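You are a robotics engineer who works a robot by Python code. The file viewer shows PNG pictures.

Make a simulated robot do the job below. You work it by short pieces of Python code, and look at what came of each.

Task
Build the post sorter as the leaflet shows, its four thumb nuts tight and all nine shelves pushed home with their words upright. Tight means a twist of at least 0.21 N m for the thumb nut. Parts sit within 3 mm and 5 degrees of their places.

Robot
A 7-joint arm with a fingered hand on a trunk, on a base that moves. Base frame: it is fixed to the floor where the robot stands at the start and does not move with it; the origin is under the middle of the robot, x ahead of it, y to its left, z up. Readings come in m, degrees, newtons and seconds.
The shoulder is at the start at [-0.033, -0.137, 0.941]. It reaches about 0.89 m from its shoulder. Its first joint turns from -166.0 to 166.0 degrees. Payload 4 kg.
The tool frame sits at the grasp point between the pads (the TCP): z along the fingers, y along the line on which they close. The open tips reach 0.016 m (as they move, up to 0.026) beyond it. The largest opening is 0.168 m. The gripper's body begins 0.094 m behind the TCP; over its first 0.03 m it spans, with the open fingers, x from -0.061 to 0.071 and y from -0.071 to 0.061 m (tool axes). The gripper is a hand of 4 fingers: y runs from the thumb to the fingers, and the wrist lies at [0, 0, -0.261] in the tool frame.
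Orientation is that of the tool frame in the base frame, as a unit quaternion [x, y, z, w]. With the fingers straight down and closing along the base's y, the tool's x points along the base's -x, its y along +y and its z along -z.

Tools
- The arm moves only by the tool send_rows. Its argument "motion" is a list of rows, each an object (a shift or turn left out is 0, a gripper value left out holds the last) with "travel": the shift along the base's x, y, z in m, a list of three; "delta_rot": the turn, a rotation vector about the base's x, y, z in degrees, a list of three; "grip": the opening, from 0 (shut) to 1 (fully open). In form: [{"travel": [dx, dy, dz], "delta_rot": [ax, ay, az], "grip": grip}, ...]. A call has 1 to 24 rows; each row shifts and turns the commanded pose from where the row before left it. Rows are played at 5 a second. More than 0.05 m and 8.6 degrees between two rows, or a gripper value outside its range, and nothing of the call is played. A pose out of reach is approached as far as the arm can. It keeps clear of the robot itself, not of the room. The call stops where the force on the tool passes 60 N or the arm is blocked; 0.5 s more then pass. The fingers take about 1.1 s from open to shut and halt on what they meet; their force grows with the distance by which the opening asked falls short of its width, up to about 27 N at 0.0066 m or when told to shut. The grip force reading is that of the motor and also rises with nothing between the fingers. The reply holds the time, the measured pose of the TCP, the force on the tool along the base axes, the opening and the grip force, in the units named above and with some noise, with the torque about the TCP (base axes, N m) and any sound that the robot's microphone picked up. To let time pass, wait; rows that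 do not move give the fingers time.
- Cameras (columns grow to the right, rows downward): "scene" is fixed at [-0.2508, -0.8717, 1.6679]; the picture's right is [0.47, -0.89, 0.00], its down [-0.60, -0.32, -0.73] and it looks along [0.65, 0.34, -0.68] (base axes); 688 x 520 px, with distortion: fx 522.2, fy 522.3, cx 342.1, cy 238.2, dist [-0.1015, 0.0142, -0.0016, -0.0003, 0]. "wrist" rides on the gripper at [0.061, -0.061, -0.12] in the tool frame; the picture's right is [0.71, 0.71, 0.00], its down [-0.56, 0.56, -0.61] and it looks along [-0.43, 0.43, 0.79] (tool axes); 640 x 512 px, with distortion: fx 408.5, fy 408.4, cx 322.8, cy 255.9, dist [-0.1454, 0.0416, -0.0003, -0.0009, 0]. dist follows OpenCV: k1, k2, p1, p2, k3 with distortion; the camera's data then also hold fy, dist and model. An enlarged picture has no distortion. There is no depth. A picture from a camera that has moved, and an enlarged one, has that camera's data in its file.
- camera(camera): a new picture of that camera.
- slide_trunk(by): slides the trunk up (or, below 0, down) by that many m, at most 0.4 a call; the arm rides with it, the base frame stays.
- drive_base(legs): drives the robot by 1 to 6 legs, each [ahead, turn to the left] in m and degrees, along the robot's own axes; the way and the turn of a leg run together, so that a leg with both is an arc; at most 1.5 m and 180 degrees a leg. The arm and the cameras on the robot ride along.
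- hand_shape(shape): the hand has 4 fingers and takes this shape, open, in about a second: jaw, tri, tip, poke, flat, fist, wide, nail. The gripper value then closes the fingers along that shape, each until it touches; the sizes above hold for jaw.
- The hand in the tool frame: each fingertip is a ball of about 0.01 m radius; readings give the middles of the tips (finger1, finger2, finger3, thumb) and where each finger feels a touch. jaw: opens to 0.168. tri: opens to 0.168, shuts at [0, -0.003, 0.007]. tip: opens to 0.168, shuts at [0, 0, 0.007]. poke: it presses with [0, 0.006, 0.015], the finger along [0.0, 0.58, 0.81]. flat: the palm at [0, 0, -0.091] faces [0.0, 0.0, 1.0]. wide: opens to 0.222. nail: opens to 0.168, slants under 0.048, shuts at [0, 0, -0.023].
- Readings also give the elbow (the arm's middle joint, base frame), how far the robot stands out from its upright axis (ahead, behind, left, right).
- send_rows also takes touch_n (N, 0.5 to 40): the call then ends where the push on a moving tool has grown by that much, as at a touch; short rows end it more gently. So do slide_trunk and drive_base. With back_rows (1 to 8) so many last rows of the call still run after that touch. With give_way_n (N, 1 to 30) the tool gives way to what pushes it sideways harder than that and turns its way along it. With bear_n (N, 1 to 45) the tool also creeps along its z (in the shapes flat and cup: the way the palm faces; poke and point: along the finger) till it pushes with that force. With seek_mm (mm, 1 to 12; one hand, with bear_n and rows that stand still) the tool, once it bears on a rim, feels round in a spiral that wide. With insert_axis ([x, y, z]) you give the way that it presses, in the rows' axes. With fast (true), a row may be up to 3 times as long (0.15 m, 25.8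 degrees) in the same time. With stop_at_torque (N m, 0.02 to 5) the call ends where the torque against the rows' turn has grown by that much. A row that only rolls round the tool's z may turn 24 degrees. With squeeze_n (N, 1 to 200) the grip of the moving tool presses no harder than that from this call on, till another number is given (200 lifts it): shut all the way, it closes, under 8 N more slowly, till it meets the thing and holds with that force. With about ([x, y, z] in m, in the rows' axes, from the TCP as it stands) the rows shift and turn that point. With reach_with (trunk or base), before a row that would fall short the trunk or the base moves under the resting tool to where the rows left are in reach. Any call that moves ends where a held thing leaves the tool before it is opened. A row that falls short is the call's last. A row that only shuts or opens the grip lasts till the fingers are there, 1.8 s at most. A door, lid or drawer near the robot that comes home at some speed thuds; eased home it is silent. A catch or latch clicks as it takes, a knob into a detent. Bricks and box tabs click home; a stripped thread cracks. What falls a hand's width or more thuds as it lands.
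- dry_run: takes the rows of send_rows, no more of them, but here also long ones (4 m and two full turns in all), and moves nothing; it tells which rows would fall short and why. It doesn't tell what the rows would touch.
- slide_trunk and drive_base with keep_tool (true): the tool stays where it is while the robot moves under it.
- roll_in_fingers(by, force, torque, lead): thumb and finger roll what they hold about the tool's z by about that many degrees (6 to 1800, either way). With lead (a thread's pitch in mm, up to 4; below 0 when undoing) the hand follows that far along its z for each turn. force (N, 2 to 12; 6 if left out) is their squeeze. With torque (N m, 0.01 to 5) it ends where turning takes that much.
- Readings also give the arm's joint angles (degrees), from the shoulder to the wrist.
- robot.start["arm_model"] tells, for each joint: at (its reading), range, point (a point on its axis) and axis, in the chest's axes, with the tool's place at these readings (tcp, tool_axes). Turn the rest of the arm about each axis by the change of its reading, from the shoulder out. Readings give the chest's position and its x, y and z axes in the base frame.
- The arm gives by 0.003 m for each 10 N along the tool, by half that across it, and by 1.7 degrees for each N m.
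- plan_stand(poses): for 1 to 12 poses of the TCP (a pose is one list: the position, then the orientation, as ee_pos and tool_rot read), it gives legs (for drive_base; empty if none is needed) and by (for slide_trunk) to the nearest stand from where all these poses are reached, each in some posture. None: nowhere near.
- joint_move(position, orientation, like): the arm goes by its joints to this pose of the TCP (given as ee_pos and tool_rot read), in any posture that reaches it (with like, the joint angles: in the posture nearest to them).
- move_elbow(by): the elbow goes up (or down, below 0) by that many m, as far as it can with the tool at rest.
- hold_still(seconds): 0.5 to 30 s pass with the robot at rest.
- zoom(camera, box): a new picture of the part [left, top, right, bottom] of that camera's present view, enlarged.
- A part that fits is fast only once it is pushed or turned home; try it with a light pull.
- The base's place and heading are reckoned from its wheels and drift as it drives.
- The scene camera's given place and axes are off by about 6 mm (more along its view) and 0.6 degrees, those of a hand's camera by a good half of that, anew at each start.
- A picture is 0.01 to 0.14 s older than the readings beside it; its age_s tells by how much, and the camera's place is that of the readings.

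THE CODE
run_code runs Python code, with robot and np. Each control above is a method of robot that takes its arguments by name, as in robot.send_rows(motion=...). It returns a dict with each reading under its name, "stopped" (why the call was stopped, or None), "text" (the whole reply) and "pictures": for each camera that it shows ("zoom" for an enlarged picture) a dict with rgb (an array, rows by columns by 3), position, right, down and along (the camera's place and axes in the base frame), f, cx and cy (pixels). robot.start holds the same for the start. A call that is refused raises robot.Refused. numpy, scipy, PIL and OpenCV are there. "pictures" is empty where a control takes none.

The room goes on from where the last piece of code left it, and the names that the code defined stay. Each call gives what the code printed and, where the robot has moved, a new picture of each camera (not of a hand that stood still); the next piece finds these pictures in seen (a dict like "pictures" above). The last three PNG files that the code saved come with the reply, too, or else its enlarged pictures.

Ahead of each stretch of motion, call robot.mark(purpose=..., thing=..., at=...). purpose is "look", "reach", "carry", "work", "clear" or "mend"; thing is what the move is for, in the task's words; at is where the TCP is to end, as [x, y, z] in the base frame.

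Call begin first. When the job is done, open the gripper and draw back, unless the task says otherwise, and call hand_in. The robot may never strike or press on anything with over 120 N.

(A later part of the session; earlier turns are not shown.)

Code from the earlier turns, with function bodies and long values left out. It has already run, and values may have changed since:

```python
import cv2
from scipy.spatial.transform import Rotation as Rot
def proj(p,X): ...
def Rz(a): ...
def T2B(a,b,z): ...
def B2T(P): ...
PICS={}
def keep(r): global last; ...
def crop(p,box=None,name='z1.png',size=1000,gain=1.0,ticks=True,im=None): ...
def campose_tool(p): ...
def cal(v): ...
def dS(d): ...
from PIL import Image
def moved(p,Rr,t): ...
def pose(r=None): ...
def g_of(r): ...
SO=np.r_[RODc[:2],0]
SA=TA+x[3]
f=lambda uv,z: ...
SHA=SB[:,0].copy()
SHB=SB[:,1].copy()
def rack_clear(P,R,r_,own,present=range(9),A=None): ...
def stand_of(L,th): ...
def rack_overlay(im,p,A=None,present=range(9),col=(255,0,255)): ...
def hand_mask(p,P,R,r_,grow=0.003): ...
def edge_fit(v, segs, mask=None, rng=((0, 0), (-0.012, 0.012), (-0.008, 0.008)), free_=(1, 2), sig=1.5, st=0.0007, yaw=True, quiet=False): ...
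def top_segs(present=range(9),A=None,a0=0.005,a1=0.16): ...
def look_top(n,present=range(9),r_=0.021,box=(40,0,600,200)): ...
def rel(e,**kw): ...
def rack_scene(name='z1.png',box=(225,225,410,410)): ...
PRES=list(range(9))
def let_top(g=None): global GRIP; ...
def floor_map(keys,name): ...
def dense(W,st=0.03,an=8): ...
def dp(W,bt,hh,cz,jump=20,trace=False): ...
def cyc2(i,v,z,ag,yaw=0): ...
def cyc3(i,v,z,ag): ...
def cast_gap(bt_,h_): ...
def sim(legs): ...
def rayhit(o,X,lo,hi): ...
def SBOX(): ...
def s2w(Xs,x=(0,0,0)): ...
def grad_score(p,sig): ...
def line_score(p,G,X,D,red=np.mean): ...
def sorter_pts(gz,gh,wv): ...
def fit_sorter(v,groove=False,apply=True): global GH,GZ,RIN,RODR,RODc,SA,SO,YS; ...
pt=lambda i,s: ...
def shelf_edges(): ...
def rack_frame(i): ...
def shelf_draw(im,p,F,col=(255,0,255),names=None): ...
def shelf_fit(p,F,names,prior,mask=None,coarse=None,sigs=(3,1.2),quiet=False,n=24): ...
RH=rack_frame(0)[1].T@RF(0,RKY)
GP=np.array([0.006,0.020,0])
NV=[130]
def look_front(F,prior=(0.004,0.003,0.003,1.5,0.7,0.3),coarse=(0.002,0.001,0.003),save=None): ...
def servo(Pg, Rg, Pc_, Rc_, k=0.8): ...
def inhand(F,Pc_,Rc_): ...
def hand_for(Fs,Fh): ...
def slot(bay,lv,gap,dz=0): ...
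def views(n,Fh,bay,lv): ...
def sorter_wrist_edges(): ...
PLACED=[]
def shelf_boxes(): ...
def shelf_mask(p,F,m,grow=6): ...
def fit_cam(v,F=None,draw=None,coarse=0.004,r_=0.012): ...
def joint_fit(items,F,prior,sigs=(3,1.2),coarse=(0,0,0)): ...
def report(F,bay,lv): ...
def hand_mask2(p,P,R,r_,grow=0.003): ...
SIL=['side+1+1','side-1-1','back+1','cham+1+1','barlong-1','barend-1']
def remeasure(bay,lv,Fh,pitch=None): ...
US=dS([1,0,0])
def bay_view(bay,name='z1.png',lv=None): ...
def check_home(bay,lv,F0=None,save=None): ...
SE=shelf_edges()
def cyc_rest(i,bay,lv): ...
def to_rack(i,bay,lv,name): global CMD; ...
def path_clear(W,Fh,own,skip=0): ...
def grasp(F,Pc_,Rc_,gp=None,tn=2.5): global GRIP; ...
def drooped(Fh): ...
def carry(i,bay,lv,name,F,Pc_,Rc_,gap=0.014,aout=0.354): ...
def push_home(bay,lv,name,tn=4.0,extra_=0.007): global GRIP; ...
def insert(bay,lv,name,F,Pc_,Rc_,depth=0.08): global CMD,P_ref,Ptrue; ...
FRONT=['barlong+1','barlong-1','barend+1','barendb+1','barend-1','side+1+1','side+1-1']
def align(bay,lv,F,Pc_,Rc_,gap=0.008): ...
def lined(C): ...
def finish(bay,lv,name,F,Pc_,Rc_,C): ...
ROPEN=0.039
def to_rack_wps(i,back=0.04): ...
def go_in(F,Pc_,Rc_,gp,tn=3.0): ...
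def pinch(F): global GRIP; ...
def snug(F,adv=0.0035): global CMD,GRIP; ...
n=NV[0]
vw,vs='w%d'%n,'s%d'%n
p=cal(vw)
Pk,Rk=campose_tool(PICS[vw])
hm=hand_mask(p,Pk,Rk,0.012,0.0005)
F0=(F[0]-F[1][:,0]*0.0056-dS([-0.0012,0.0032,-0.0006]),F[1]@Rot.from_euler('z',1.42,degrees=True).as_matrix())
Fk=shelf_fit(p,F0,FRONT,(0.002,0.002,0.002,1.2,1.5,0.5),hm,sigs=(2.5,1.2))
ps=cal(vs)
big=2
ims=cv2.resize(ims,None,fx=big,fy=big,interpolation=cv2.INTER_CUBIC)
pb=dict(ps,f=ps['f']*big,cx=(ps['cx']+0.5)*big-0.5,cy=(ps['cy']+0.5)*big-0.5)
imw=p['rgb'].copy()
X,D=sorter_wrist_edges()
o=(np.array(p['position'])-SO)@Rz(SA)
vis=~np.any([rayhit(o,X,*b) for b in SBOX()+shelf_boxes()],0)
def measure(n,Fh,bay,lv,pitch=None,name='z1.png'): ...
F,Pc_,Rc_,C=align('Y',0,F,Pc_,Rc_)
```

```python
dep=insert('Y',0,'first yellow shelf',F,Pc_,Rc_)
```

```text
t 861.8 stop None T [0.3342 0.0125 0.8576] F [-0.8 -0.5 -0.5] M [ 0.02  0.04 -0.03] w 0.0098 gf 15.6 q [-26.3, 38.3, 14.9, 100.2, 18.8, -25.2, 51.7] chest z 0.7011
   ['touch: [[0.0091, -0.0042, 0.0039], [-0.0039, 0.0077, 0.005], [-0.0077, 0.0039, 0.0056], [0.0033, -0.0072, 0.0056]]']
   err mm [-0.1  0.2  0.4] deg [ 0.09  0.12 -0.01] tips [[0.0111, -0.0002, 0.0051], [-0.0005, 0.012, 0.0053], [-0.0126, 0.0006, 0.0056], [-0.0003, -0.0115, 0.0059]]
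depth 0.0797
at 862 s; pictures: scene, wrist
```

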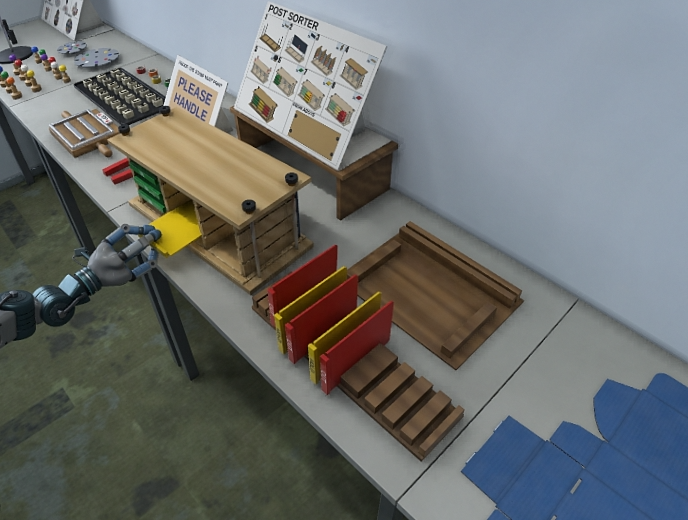

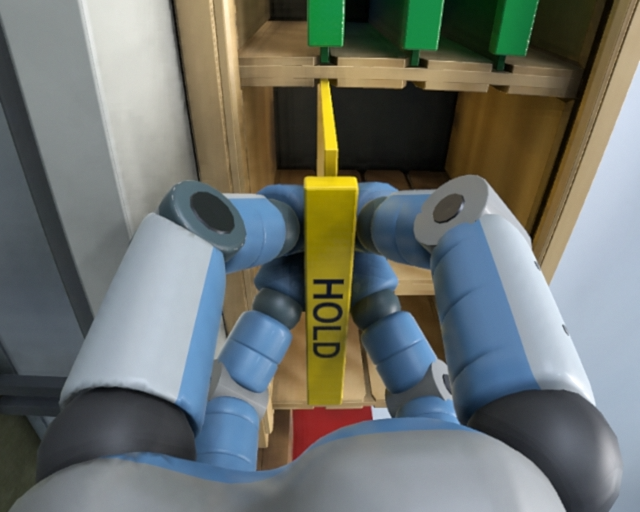

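```python
r=push_home('Y',0,'first yellow shelf',extra_=0.009);u=check_home('Y',0,save='z3.png');PLACED.append(('Y',0))
rack_scene()
```

```text
t 863.1 stop None T [0.3342 0.0125 0.8577] F [ 0.3 -0.2 -0.6] M [0.03 0.02 0.03] w 0.0435 gf 0.1 q [-26.3, 38.3, 14.9, 100.3, 18.7, -25.4, 51.7] chest z 0.7011
t 865.0 stop None T [ 0.2966 -0.0102  0.8646] F [ 0.1 -0.5  0.8] M [0.02 0.04 0.  ] w 0.0082 gf 0.1 q [-28.8, 41.7, 6.5, 108.9, 19.1, -24.3, 52.9] chest z 0.7011
   err mm [0.5 1.  0.5] deg [0.03 0.35 0.11] tips [[0.0151, 0.0003, 0.0072], [0.0003, 0.0149, 0.0071], [-0.0141, -0.0003, 0.007], [-0.0002, -0.0138, 0.0066]]
t 869.9 stop stopped in row 13: the force on the tool changed by as much as was asked; the commanded pose now lies on the row's line, as far along as the tool got T [ 0.3881 -0.0033  0.8636] F [-1.5  0.2  0.1] M [ 0.02  0.02 -0.03] w 0.0 gf 5.1 q [-19.8, 34.3, 21.5, 88.2, 16.8, -19.1, 50.4] chest z 0.7011
   ["stopped in row 13: the force on the tool changed by as much as was asked; the commanded pose now lies on the row's line, as far along as the tool got"]
   err mm [-13.2  -0.7  -0.5] deg [ 0.04  0.28 -0.04] tips [[0.0117, 0.0003, 0.0076], [-0.0002, 0.0104, 0.0087], [-0.0106, -0.0007, 0.0082], [0.0009, -0.0097, 0.0073]]
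TCP u -0.1139 expected home -0.1097
sorter du,dv mm [ 0.1 -0. ] dyaw 0.04 grooves [0. 0. 0. 0.] score 4.33
shelf fit mm [-0.6 -1.2  0. ] deg [0.   0.   0.12] score 3.27 n 100
plate front at u=-0.0836, dv=-0.0012
at 870 s; pictures: scene, wrist, z3.png, z1.png
```

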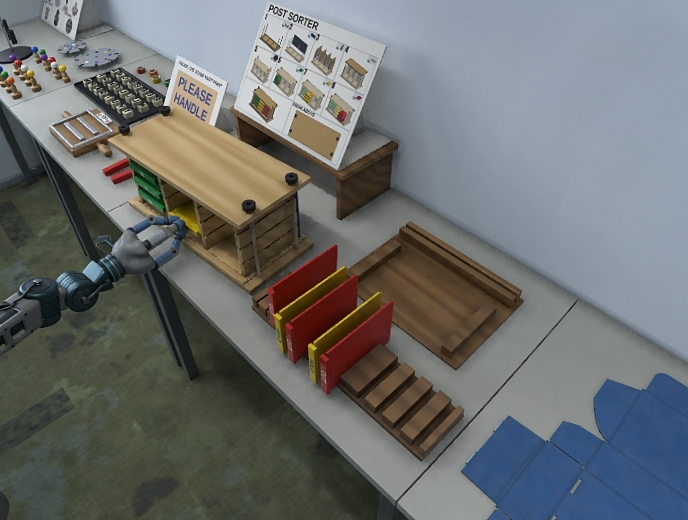

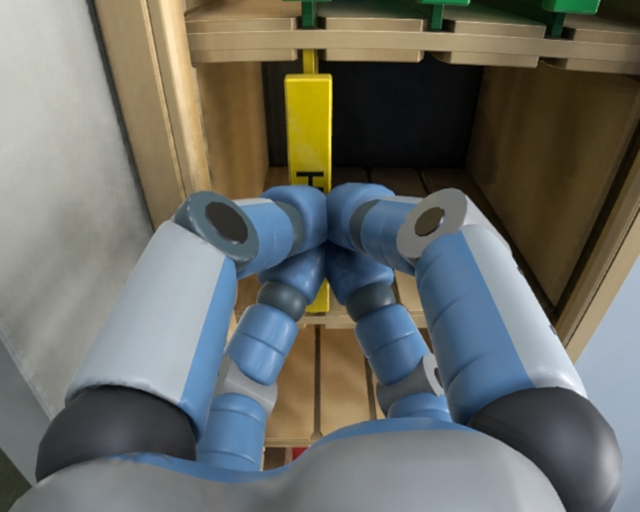

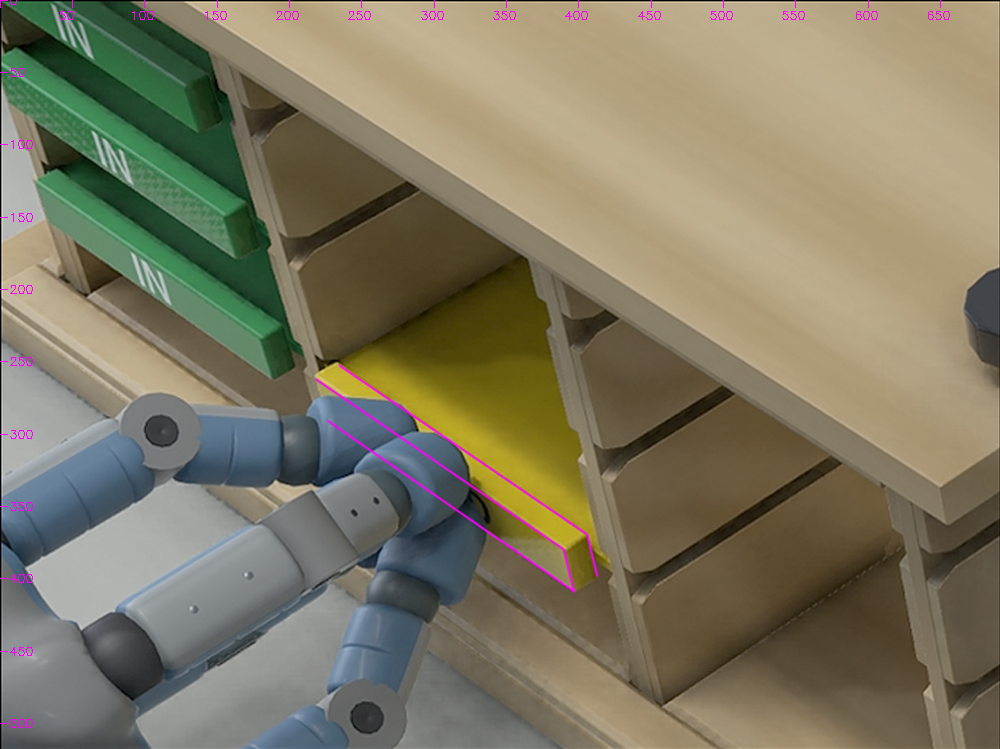

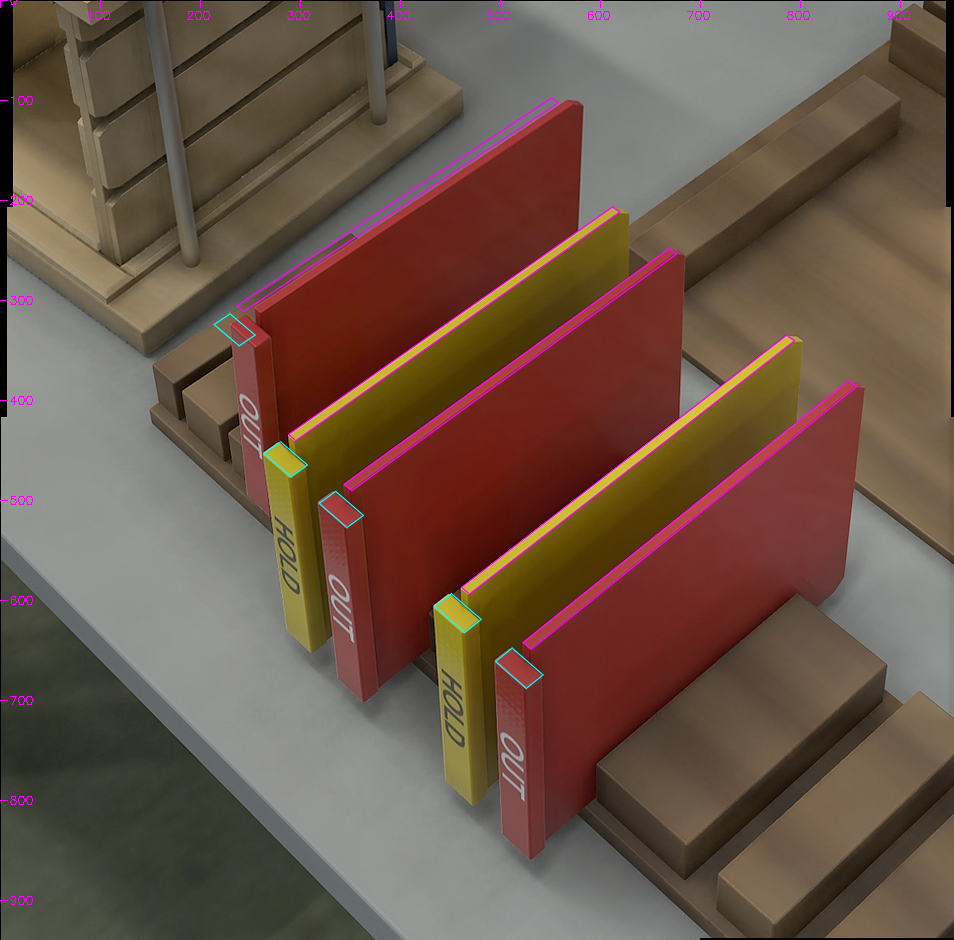

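```python
def fit_rack(i,v='sr'):
    p=cal(v);F=shelf_fit(p,rack_frame(i),['side+1+1','side+1-1','barend+1','barendb+1','barlong+1','barlong-1'],(0.005,0.0,0.004,2.5,0,0.4),None,coarse=(0.005,0,0.006),sigs=(2.5,1.2))
    print(i,B2T(F[0]).round(4));return F
Fr2=fit_rack(2);SHA[2],SHB[2]=B2T(Fr2[0])[:2]
def appr_clear(i,r_):
    W=to_rack_wps(i);D=dense([pose()]+[w[:2] for w in W],0.01,3)
    return min([min(rack_clear(P,R,r_,i,PRES).items(),key=lambda x:x[1]) for P,R in D[4:]],key=lambda x:x[1])
CMD=None;c=appr_clear(4,ROPEN);print(c);assert c[1]>0.008
F,Pc_,Rc_=to_rack(4,'Y',1,'second yellow shelf')
print(B2T(F[0]).round(4))
```

```text
shelf fit mm [3.6 0.  2.7] deg [ 2.01  0.   -0.15] score 3.68 n 144
2 [ 0.4036 -0.3518  0.8685]
('table', 0.0014)
Traceback (most recent call last):
  File "code290", line 9, in <module>
    CMD=None;c=appr_clear(4,ROPEN);print(c);assert c[1]>0.008
                                                   ^^^^^^^^^^
AssertionError
at 870 s; pictures: none, as the robot has not moved
```

```python
def prof(W,i,r0=0.011,verbose=False):
    P0=pose();out=[];rc=r0
    for w in W:
        D=dense([P0,w[:2]],0.01,3);r1=rc if w[2] is None else 0.01+0.084*w[2]
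        for k,(P,R) in enumerate(D):
            r_=rc+(r1-rc)*min(1,(k+1)/len(D)*1.15);c=rack_clear(P,R,r_,i,PRES);kk=min(c,key=c.get);out.append((kk,c[kk]))
            if verbose: print(B2T(P).round(3),round(r_,3),kk,c[kk])
        P0=w[:2];rc=r1
    return min(out[3:],key=lambda x:x[1])
print(prof(to_rack_wps(4),4,verbose=True))
```

```text
[ 0.388 -0.003  0.864] 0.011 sorter 0.0152
[ 0.379 -0.004  0.865] 0.011 table 0.0196
[ 0.371 -0.005  0.866] 0.011 table 0.0206
[ 0.362 -0.005  0.867] 0.011 table 0.0216
[ 0.353 -0.006  0.868] 0.011 table 0.0226
[ 0.353 -0.006  0.868] 0.012 table 0.022
[ 0.352 -0.016  0.868] 0.013 table 0.0211
[ 0.351 -0.026  0.869] 0.014 table 0.0199
[ 0.35  -0.035  0.869] 0.014 table 0.0187
[ 0.349 -0.045  0.87 ] 0.015 table 0.0176
[ 0.348 -0.055  0.871] 0.016 table 0.0164
[ 0.347 -0.064  0.871] 0.017 table 0.0154
[ 0.346 -0.074  0.872] 0.018 table 0.0143
[ 0.345 -0.084  0.872] 0.019 table 0.0133
[ 0.344 -0.093  0.873] 0.019 table 0.0124
[ 0.343 -0.103  0.873] 0.02 table 0.0116
[ 0.341 -0.113  0.874] 0.021 table 0.0109
[ 0.34  -0.123  0.875] 0.022 table 0.0104
[ 0.339 -0.132  0.875] 0.023 table 0.01
[ 0.338 -0.142  0.876] 0.024 table 0.0098
[ 0.337 -0.152  0.876] 0.025 table 0.0098
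[ 0.336 -0.161  0.877] 0.025 table 0.0099
[ 0.335 -0.171  0.877] 0.026 table 0.0102
[ 0.334 -0.181  0.878] 0.027 table 0.0106
[ 0.333 -0.19   0.879] 0.028 table 0.0112
[ 0.332 -0.2    0.879] 0.029 table 0.0119
[ 0.331 -0.21   0.88 ] 0.03 table 0.0127
[ 0.33 -0.22  0.88] 0.03 table 0.0136
[ 0.329 -0.229  0.881] 0.031 table 0.0146
[ 0.328 -0.239  0.881] 0.032 table 0.0156
[ 0.327 -0.249  0.882] 0.033 table 0.0166
[ 0.325 -0.258  0.883] 0.034 table 0.0178
[ 0.324 -0.268  0.883] 0.035 table 0.0189
[ 0.323 -0.278  0.884] 0.036 table 0.0202
[ 0.322 -0.287  0.884] 0.036 table 0.0214
[ 0.321 -0.297  0.885] 0.037 table 0.0228
[ 0.32  -0.307  0.886] 0.038 table 0.0242
[ 0.319 -0.317  0.886] 0.039 table 0.0255
[ 0.318 -0.326  0.887] 0.039 table 0.0273
[ 0.317 -0.336  0.887] 0.039 table 0.0291
[ 0.316 -0.346  0.888] 0.039 table 0.0309
[ 0.315 -0.355  0.888] 0.039 table 0.0328
[ 0.314 -0.365  0.889] 0.039 ownbar 0.0347
[ 0.314 -0.365  0.889] 0.039 ownbar 0.0347
[ 0.315 -0.374  0.889] 0.039 ownbar 0.033
[ 0.317 -0.383  0.889] 0.039 ownbar 0.0315
[ 0.319 -0.392  0.889] 0.039 ownbar 0.0302
[ 0.32  -0.401  0.889] 0.039 bars 0.0282
[ 0.322 -0.41   0.889] 0.039 bars 0.0265
[ 0.322 -0.41   0.889] 0.039 bars 0.0265
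[ 0.328 -0.41   0.889] 0.039 bars 0.0205
[ 0.334 -0.41   0.889] 0.039 bars 0.0145
('table', 0.0098)
at 870 s; pictures: none, as the robot has not moved
```

```python
def to_rack_wps(i,back=0.04):
    Fr=rack_frame(i);Pp=Fr[0]+Fr[1]@[-back,GP[1],0];Rp=Fr[1]@RH;P,R=CMD or pose()
    Rm=Rot.from_rotvec(0.85*Rot.from_matrix(Rp@R.T).as_rotvec()).as_matrix()@R
    aa=min(B2T(Pp)[0]-0.02,min(SHA[j] for j in PRES if j<=i+1)-0.055)
    P1=P-US*0.035+[0,0,0.004];P1[2]=max(P1[2],0.876)
    return [(P1,R,None,0.018),(T2B(aa,B2T(Pp)[1]+0.045,0.893),Rm,g_of(ROPEN)),(Pp-Fr[1][:,0]*0.012,Rp,None,0.03),(Pp,Rp,None,0.012)]
c=prof(to_rack_wps(4),4);print(c);assert c[1]>0.01
F,Pc_,Rc_=to_rack(4,'Y',1,'second yellow shelf')
print(B2T(F[0]).round(4))
```

```text
('bars', 0.0145)
every row is in reach
t 873.8 stop None T [ 0.3349 -0.4099  0.8875] F [-0.1 -0.3  0.3] M [ 0.05  0.05 -0.02] w 0.0579 gf 0.0 q [18.6, 57.6, 3.5, 108.4, -42.2, -16.7, 120.3] chest z 0.7011
   err mm [ 1.2  0.1 -1. ] deg [-0.13 -0.07 -0.02] tips [[0.0379, -0.0004, 0.0071], [-0.0002, 0.0379, 0.0071], [-0.0376, 0.0002, 0.007], [-0.0001, -0.0384, 0.0053]]
shelf fit mm [-1.1  2.3  3. ] deg [-0.27  0.1  -0.02] score 4.09 n 168
  TCP in shelf [-0.0365  0.0204 -0.0028] rot err [0.01 0.14 0.2 ]
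[ 0.3726 -0.4135  0.8708]
at 874 s; pictures: scene, wrist, z1.png
```

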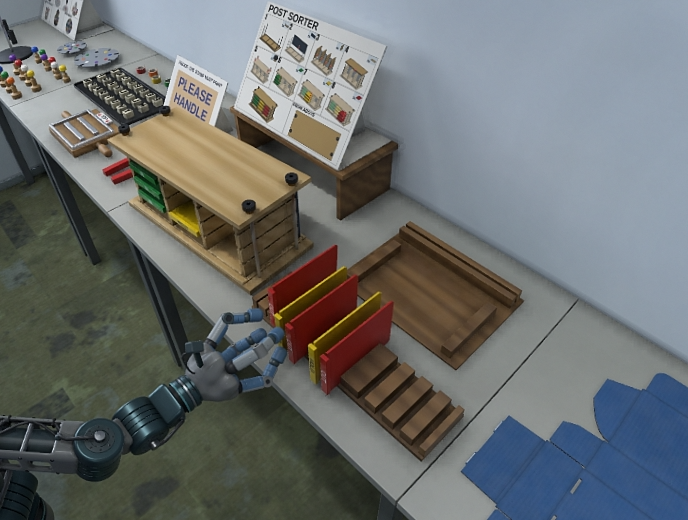

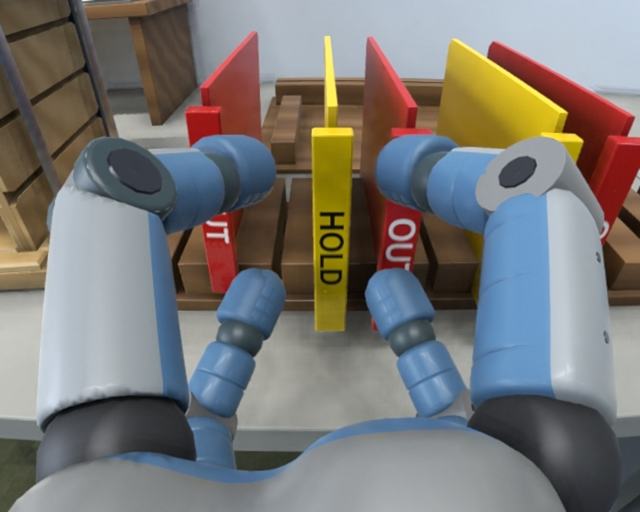

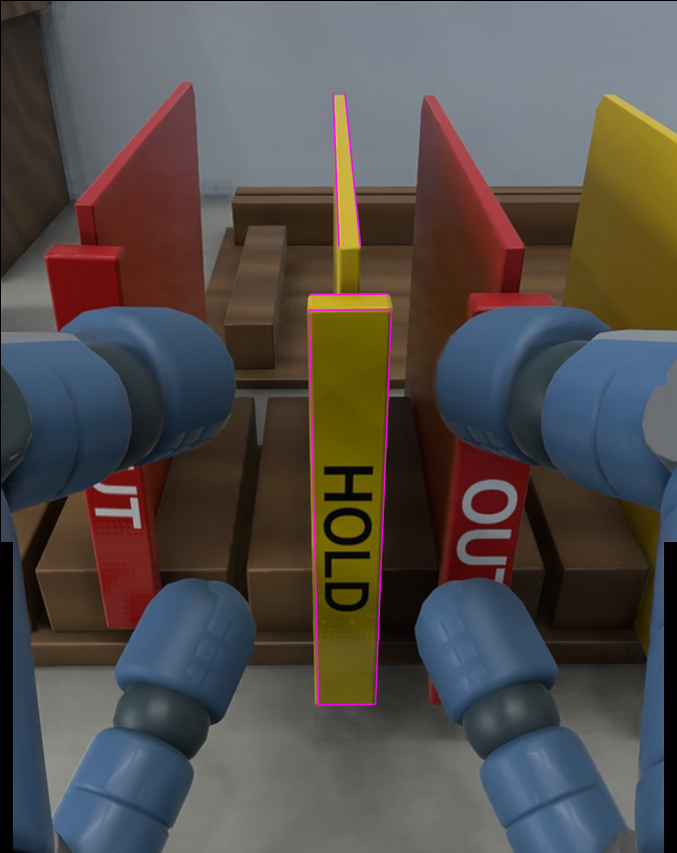

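```python
def grasp_y(F,Pc_,Rc_):
    F,Pc_,Rc_,r=go_in(F,Pc_,Rc_,[0.0025,0.02,0],tn=2.5)
    e=F[1].T@(Pc_-F[0]);assert -0.002<e[0]<0.005 and abs(e[2])<0.003,e
    snug(F,adv=float(np.clip(0.004-e[0],0.002,0.004)))
    F,Pc_,Rc_=pinch(F);assert sum(t is not None for t in (last.get('touch') or []))==4
    return F,Pc_,Rc_
F,Pc_,Rc_=grasp_y(F,Pc_,Rc_)
```

```text
t 875.7 stop None T [ 0.3736 -0.4118  0.8914] F [0.4 0.7 0.6] M [-0.03 -0.02 -0.02] w 0.0581 gf 0.1 q [18.8, 52.6, 9.7, 99.8, -36.9, -15.8, 123.3] chest z 0.7011
   err mm [1.7 1.4 2.3] deg [ 0.   -0.02 -0.04] tips [[0.0379, -0.0004, 0.0071], [-0.0002, 0.0379, 0.0071], [-0.0376, 0.0002, 0.007], [-0.0001, -0.0384, 0.0053]]
  touch None None
shelf fit mm [ 0.7 -1.7 -1.3] deg [ 0.37 -0.24  0.01] score 4.34 n 168
  TCP in shelf [ 0.0012  0.0223 -0.0004] rot err [ 0.   -0.03 -0.28]
t 878.0 stop None T [ 0.3759 -0.4116  0.889 ] F [-0.5 -0.3 -0.4] M [ 0.02 -0.03 -0.01] w 0.0274 gf 0.1 q [18.9, 52.3, 10.2, 99.3, -36.7, -15.9, 123.3] chest z 0.7011
   [[0.0205, 0.0001, 0.0065], [-0.0001, 0.0209, 0.0058], [-0.0218, -0.0007, 0.0056], [-0.0009, -0.0217, 0.0051]] None
t 879.5 stop None T [ 0.376  -0.4115  0.8891] F [ 0.7  0.7 -0.7] M [ 0.02 -0.05  0.  ] w 0.0085 gf 15.9 q [18.9, 52.3, 10.2, 99.4, -36.7, -15.9, 123.3] chest z 0.7011
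   [[0.0134, -0.0005, 0.0051], [0.0007, 0.0136, 0.0065], [-0.0119, -0.0002, 0.0063], [0.0, -0.0114, 0.0058]] [[0.011, -0.0048, 0.0035], [-0.0049, 0.0092, 0.0034], [-0.0086, 0.0044, 0.0034], [0.0038, -0.0081, 0.0045]]
shelf fit mm [-1.2 -1.   1.7] deg [-0.07  0.11 -0.25] score 3.81 n 137
  TCP in shelf [ 0.004   0.0232 -0.0004] rot err [ 0.2   0.25 -0.17]
at 880 s; pictures: scene, wrist, z1.png, z2.png
```

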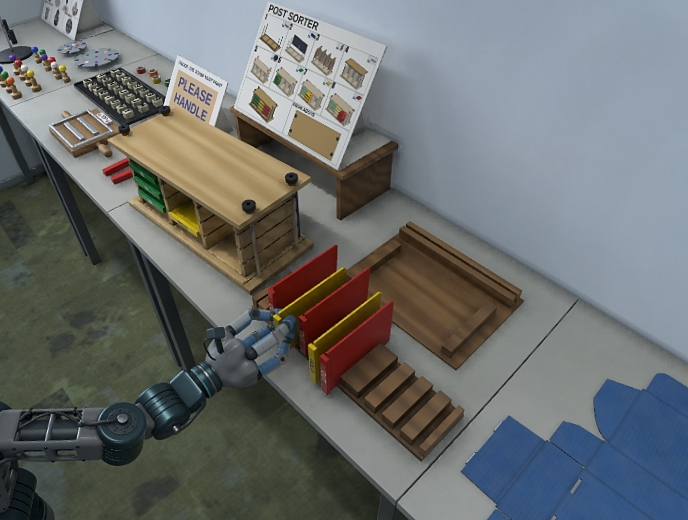

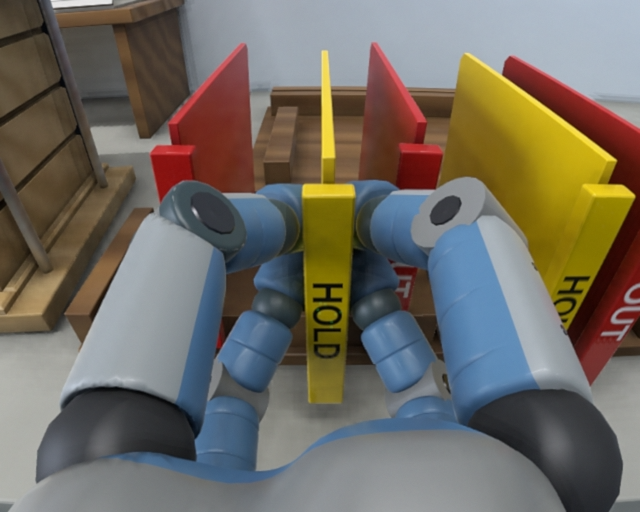

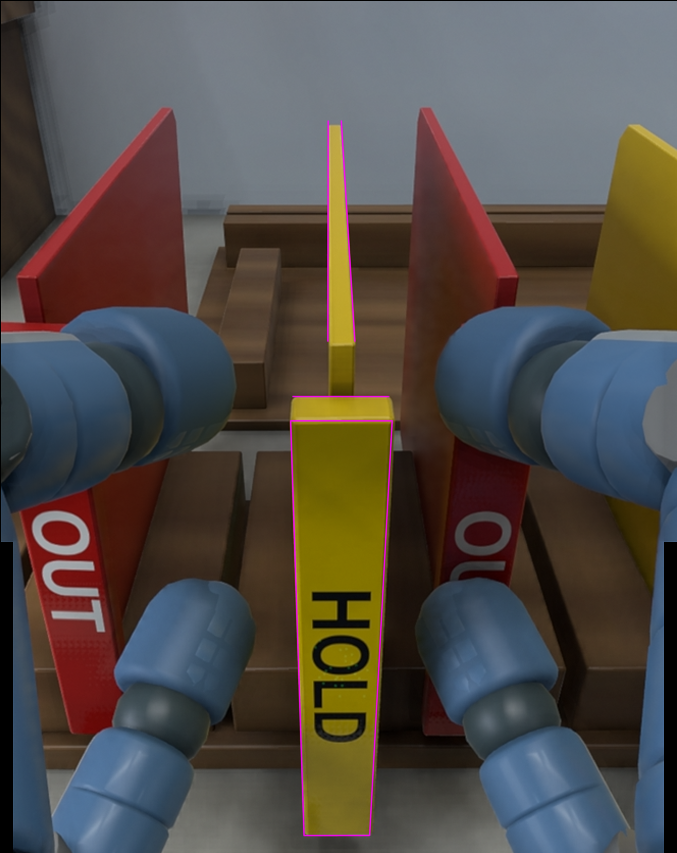

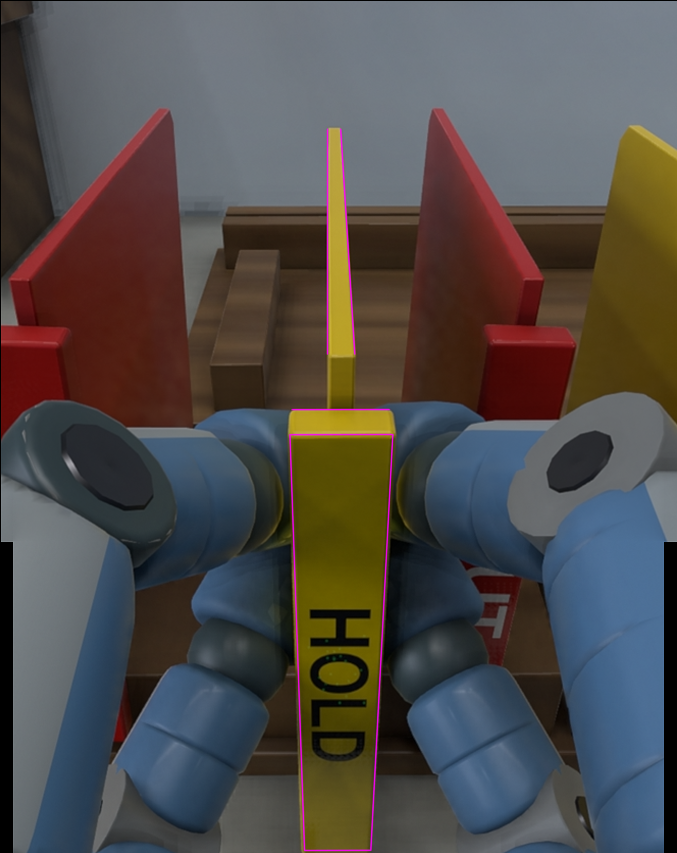

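```python
SHA[5]=0.402;SHB[5]-=0.002;CMD=pose();SAG=dS([0.004,0.002,0.0]);DROOP=(0.5,1.5,-0.4)
F,Pc_,Rc_,C=carry(4,'Y',1,'second yellow shelf',F,Pc_,Rc_,gap=0.014,aout=0.37)
print(lined(C),'TCP in shelf',(F[1].T@(Pc_-F[0])).round(4))
```

```text
clear (0.0176, 'front')
t 884.9 stop None T [0.2351 0.0083 0.9021] F [ 1.1 -0.4 -1.1] M [ 0.02  0.08 -0.01] w 0.0075 gf 15.9 q [-38.0, 45.7, -1.5, 111.9, 24.1, -20.5, 52.5] chest z 0.7012
   ['mean force: [0.12, 0.06, -0.92]', 'touch: [[0.0098, -0.0038, 0.003], [-0.0042, 0.0088, 0.0043], [-0.008, 0.0033, 0.0043], [0.0038, -0.0062, 0.0046]]']
   err mm [-1.8  0.8 -0.2] deg [-0.01 -0.31 -0.18] tips [[0.0134, -0.0005, 0.0051], [0.0001, 0.012, 0.0065], [-0.0119, -0.0002, 0.0063], [0.0, -0.0114, 0.0058]]
shelf fit mm [-2.3  1.2 -0.6] deg [ 0.3  -0.43 -0.37] score 4.9 n 132
cam fit S mm [3.  1.1 1.3] deg [0.1  0.04 0.11] score 3.09 n 125
scene fit mm [-0.5 -2.1 -0. ] yaw -0.52 score 4.52
shelf fit mm [0. 0. 0.] deg [-0.01 -0.07  0.  ] score 5.54 n 73
vs groove mm: left [-18.1  -2.3   3.9] right [-19.9  -2.3   3. ] front [-187.4    0.2    1.6] rot [ 0.39 -0.64 -0.85]
False TCP in shelf [ 0.0058  0.0222 -0.0004]
at 885 s; pictures: scene, wrist, z1.png
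```

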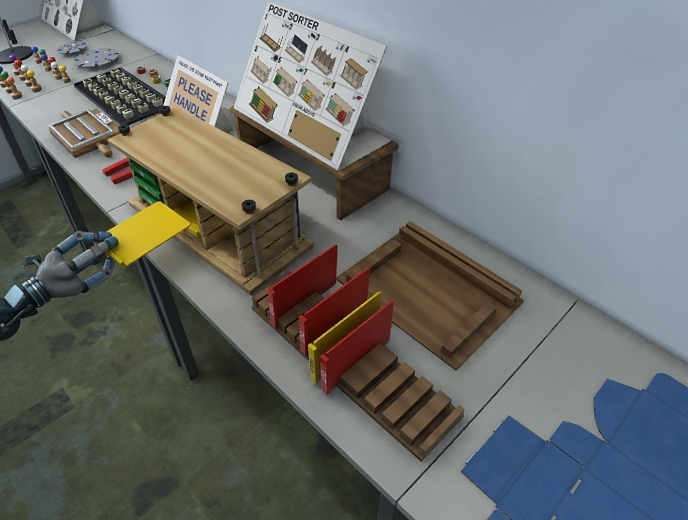

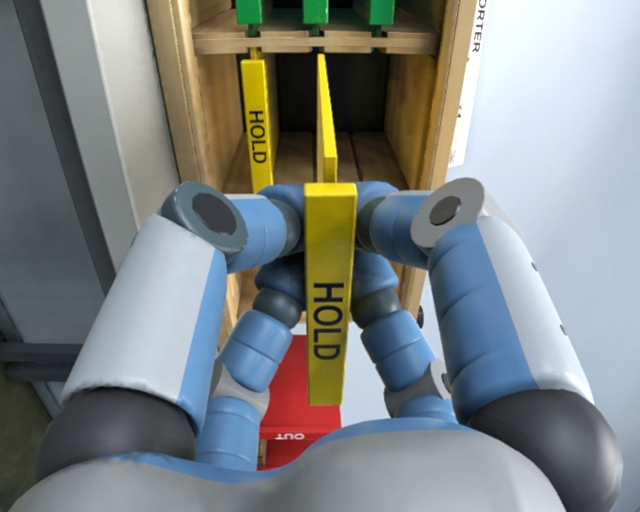

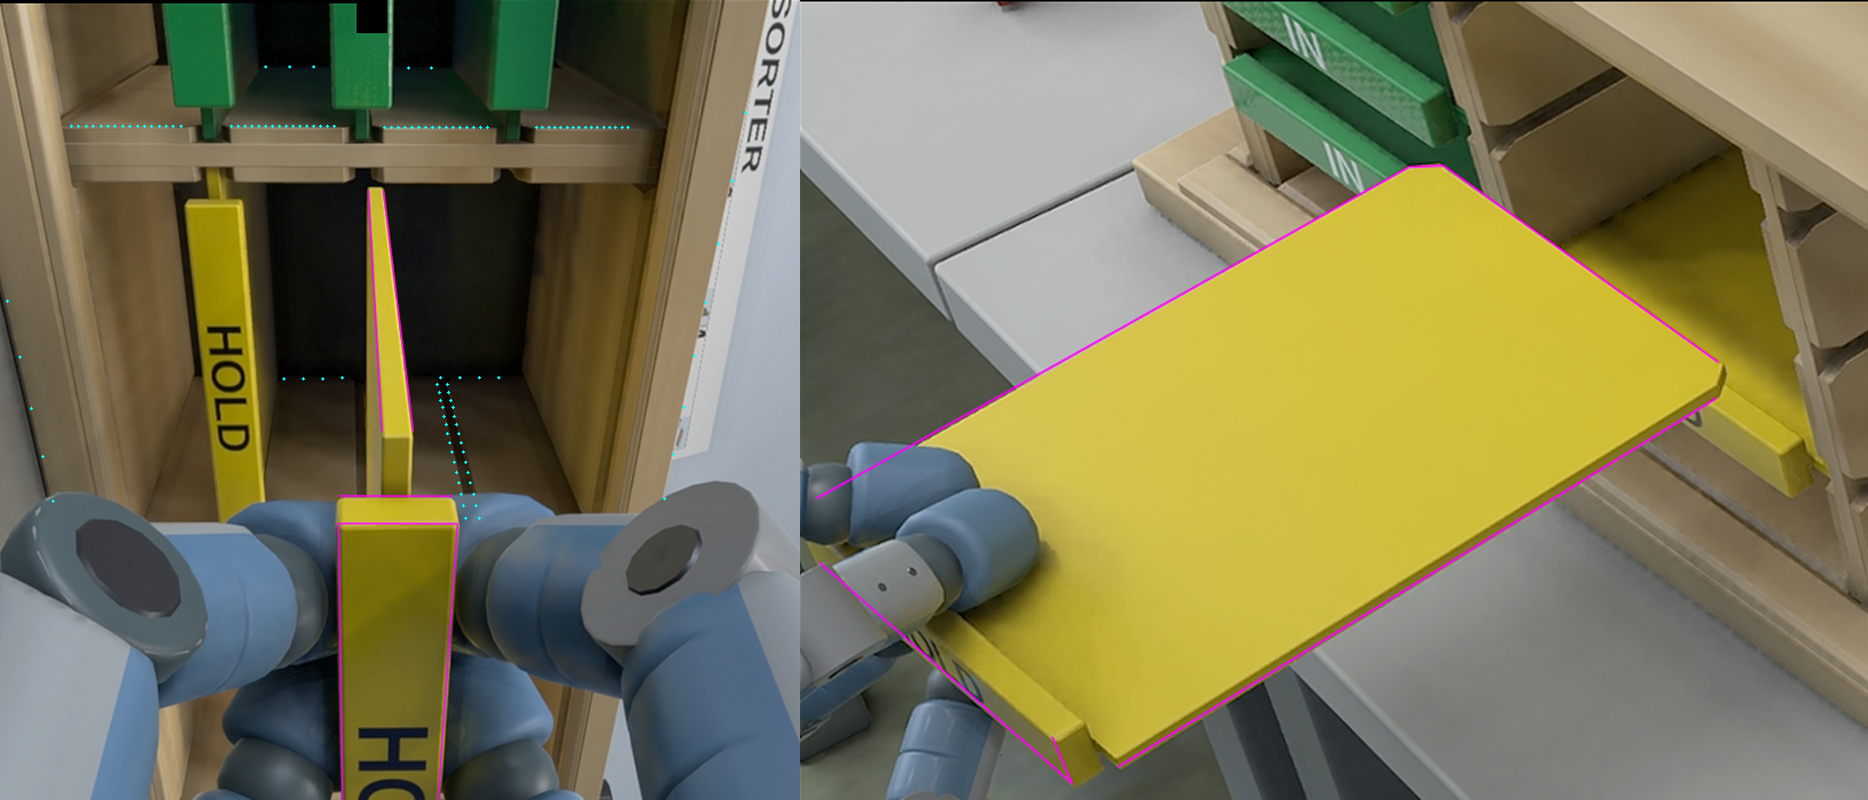

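```python
def finish2(bay,lv,name,F,Pc_,Rc_):
    dep=insert(bay,lv,name,F,Pc_,Rc_);assert dep>0.06
    r=push_home(bay,lv,name,extra_=0.007);u=check_home(bay,lv,save='z3.png');PLACED.append((bay,lv));return u
finish2('Y',1,'second yellow shelf',F,Pc_,Rc_)
rack_scene();Fr5=fit_rack(5);SHA[5],SHB[5]=B2T(Fr5[0])[:2];fit_rack(7);fit_rack(8)
```

```text
t 889.6 stop None T [0.3352 0.0148 0.8993] F [-0.3  0.5 -1.1] M [0.05 0.04 0.02] w 0.0074 gf 16.1 q [-26.9, 39.0, 13.1, 93.7, 17.9, -17.2, 49.2] chest z 0.7012
   ['touch: [[0.009, -0.0034, 0.0042], [-0.004, 0.0066, 0.0047], [-0.0079, 0.0041, 0.0033], [0.0044, -0.0069, 0.0056]]']
   err mm [-0.  -0.7 -1.3] deg [-0.01 -0.34  0.11] tips [[0.0134, -0.0005, 0.0051], [0.0001, 0.012, 0.0065], [-0.0119, -0.0002, 0.0063], [0.0, -0.0114, 0.0058]]
depth 0.0817
t 890.9 stop None T [0.3343 0.0143 0.9002] F [ 0.6 -0.6 -0.5] M [ 0.    0.   -0.06] w 0.0459 gf 0.1 q [-26.9, 39.0, 12.8, 93.8, 17.8, -16.6, 48.7] chest z 0.7012
t 892.8 stop None T [ 0.2948 -0.0101  0.9068] F [ 0.6  1.3 -0.5] M [0.   0.02 0.02] w 0.0049 gf 0.0 q [-29.1, 42.7, 3.9, 103.0, 17.3, -16.6, 49.4] chest z 0.7012
   err mm [-2.4 -0.2 -0.6] deg [-0.12  0.02  0.22] tips [[0.013, -0.0001, 0.007], [0.0006, 0.0138, 0.0069], [-0.0111, 0.0002, 0.0071], [0.0002, -0.0121, 0.007]]
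t 897.7 stop stopped in row 14: the force on the tool changed by as much as was asked; the commanded pose now lies on the row's line, as far along as the tool got T [ 0.3881 -0.0017  0.9077] F [-0.9  0.   0.2] M [ 0.03 -0.01  0.02] w 0.0001 gf 5.1 q [-20.0, 34.6, 20.0, 81.7, 15.8, -11.5, 47.6] chest z 0.7012
   ["stopped in row 14: the force on the tool changed by as much as was asked; the commanded pose now lies on the row's line, as far along as the tool got"]
   err mm [-10.5  -0.2   0.3] deg [-0.12  0.02  0.22] tips [[0.0114, 0.0008, 0.0074], [0.0, 0.0111, 0.0073], [-0.0103, 0.0002, 0.0093], [0.0003, -0.0106, 0.0075]]
TCP u -0.1131 expected home -0.1097
sorter du,dv mm [ 0.1 -0.1] dyaw 0.01 grooves [0. 0. 0. 0.] score 4.33
shelf fit mm [-0.6 -0.7  0. ] deg [ 0.    0.   -0.07] score 3.62 n 98
plate front at u=-0.0836, dv=-0.0007
shelf fit mm [0.1 0.  0.1] deg [ 1.9   0.   -0.13] score 3.98 n 144
5 [ 0.4021 -0.4437  0.8685]
shelf fit mm [-0.7  0.   0.1] deg [-0.34  0.   -0.11] score 5.15 n 144
7 [ 0.3718 -0.5035  0.8685]
shelf fit mm [-0.5  0.  -0.1] deg [-0.14  0.   -0.1 ] score 4.05 n 144
8 [ 0.3715 -0.5341  0.8685]
at 898 s; pictures: scene, wrist, z3.png, z1.png
```

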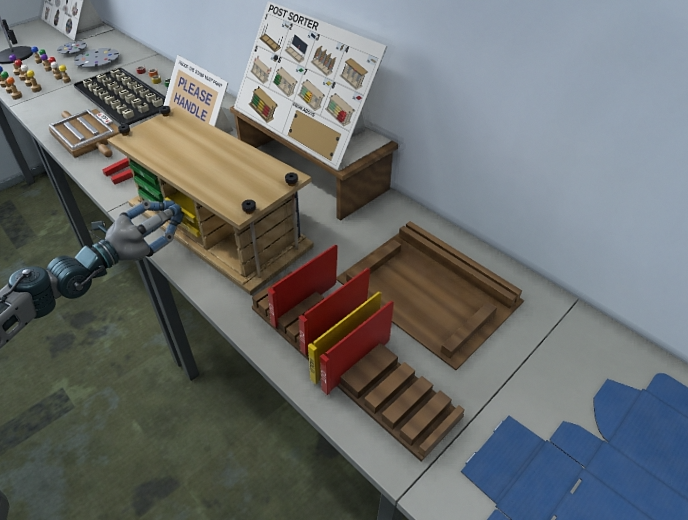

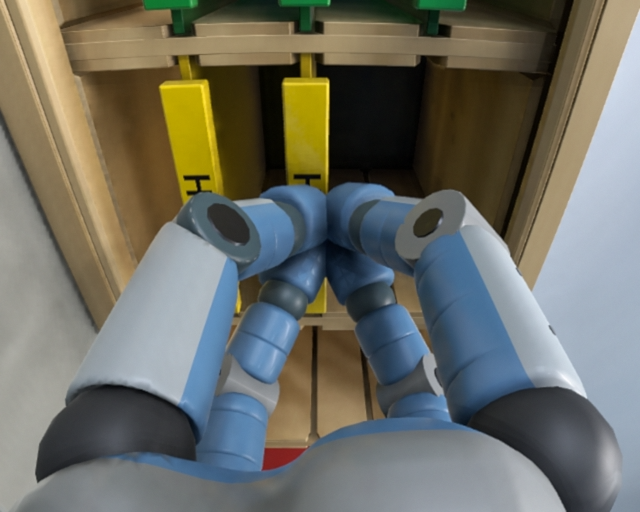

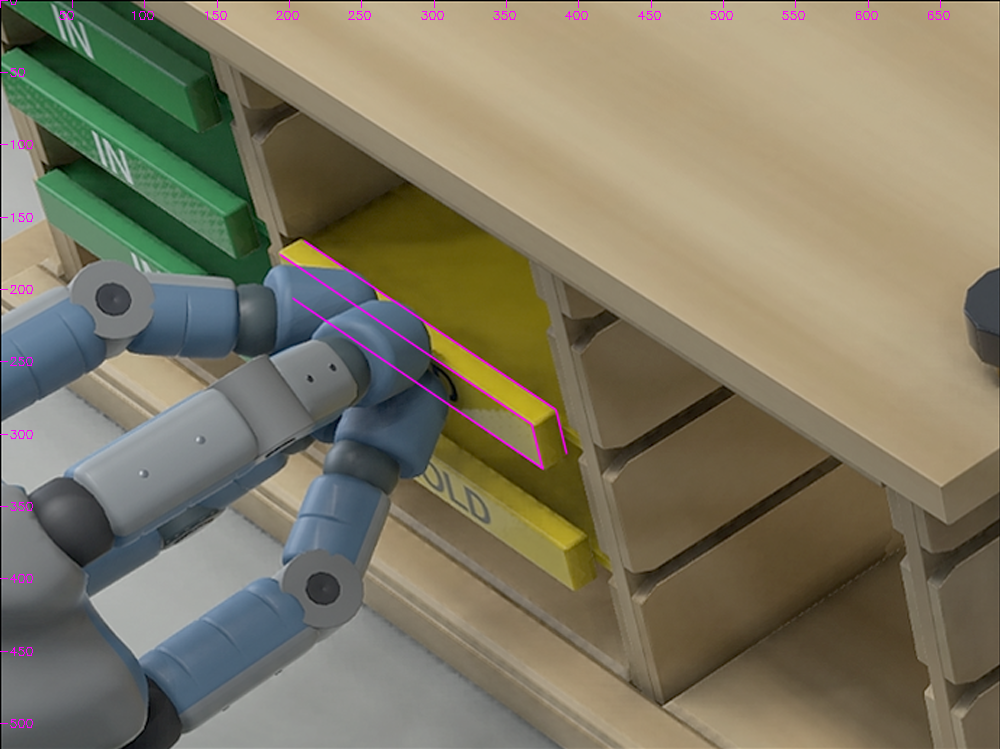

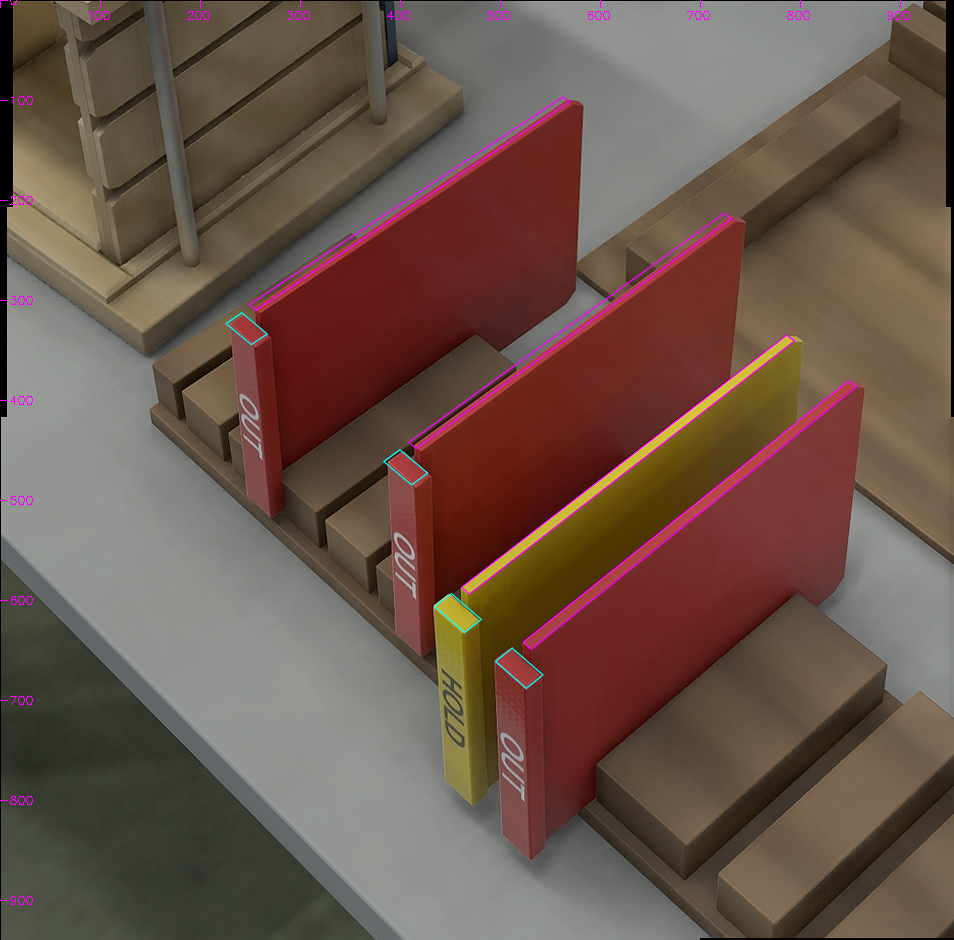

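```python
CMD=None;c=prof(to_rack_wps(7),7);print(c);assert c[1]>0.01
F,Pc_,Rc_=to_rack(7,'Y',2,'third yellow shelf')
print(B2T(F[0]).round(4))
```

```text
('bars', 0.0145)
every row is in reach
t 901.4 stop None T [ 0.3339 -0.5034  0.888 ] F [-0.1 -0.4 -0.1] M [ 0.02  0.04 -0.02] w 0.0575 gf 0.1 q [29.7, 56.4, 11.4, 98.9, -51.5, -12.7, 119.5] chest z 0.7012
   err mm [ 1.3 -0.4 -0.5] deg [ 0.28  0.31 -0.16] tips [[0.0389, -0.0004, 0.0067], [0.0003, 0.0398, 0.0069], [-0.039, -0.0006, 0.0075], [0.0005, -0.0382, 0.0072]]
shelf fit mm [1.  0.8 1.7] deg [0.27 0.03 0.01] score 4.03 n 168
  TCP in shelf [-0.037   0.0202 -0.002 ] rot err [-0.31  0.04  0.1 ]
[ 0.3735 -0.5051  0.8693]
at 901 s; pictures: scene, wrist, z1.png
```

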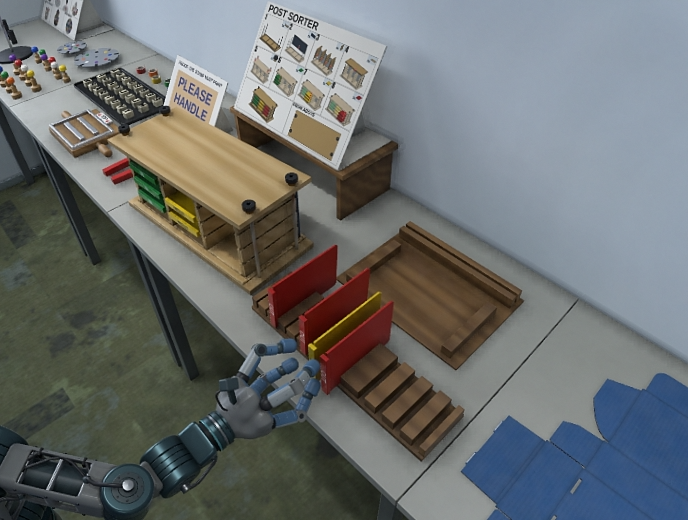

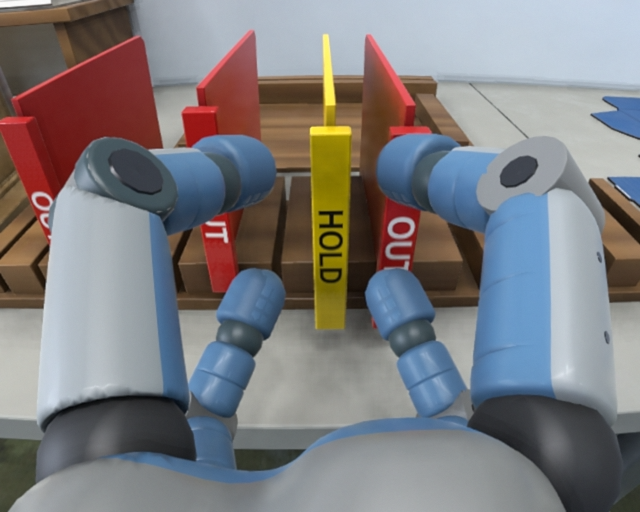

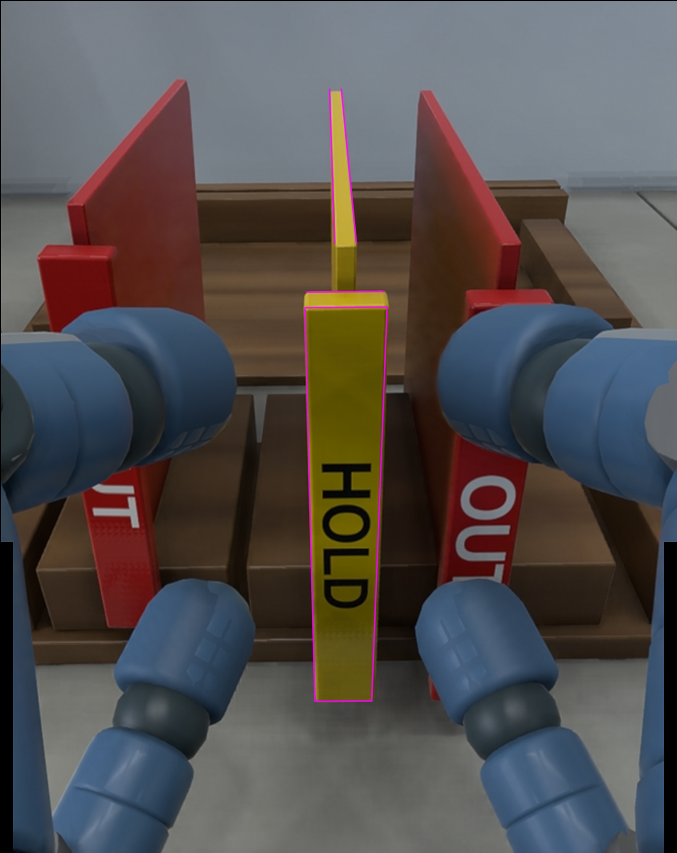

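```python
F,Pc_,Rc_=grasp_y(F,Pc_,Rc_)
```

```text
t 903.2 stop None T [ 0.371  -0.507   0.8892] F [-0.6 -0.6 -0.1] M [-0.01  0.03 -0.04] w 0.0575 gf 0.1 q [30.4, 50.9, 17.2, 90.3, -46.8, -11.9, 122.6] chest z 0.7012
   err mm [-0.2 -1.7 -0.1] deg [0.3  0.42 0.17] tips [[0.0389, -0.0004, 0.0067], [0.0003, 0.0398, 0.0069], [-0.039, -0.0006, 0.0075], [0.0005, -0.0382, 0.0072]]
  touch None None
shelf fit mm [-2.  -0.2  1.1] deg [-0.09 -0.08 -0.06] score 4.22 n 168
  TCP in shelf [-0.0003  0.0209  0.0008] rot err [ 0.13 -0.32  0.11]
t 905.5 stop None T [ 0.3764 -0.5076  0.8893] F [-0.3  0.1  0.7] M [-0.   -0.02  0.  ] w 0.0276 gf 0.0 q [30.6, 50.1, 17.9, 89.1, -46.1, -11.8, 123.0] chest z 0.7012
   [[0.0191, -0.0002, 0.0033], [-0.0008, 0.018, 0.0054], [-0.0164, 0.0004, 0.0041], [0.0009, -0.0206, 0.004]] None
t 906.9 stop None T [ 0.3765 -0.5074  0.8894] F [ 0.5 -0.2 -0.4] M [-0.03  0.01 -0.02] w 0.0099 gf 15.7 q [30.6, 50.1, 17.9, 89.1, -46.1, -11.8, 123.0] chest z 0.7012
   [[0.0115, -0.0005, 0.0059], [0.0003, 0.0121, 0.0054], [-0.0121, 0.0, 0.0049], [0.0002, -0.0115, 0.006]] [[0.0075, -0.0035, 0.0055], [-0.0043, 0.0077, 0.0053], [-0.0067, 0.0034, 0.0039], [0.0035, -0.008, 0.0045]]
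shelf fit mm [-0.9 -0.8  2. ] deg [ 0.11  0.45 -0.07] score 4.36 n 108
  TCP in shelf [0.006  0.0225 0.    ] rot err [-0.18  0.04 -0.06]
at 907 s; pictures: scene, wrist, z1.png, z2.png
```

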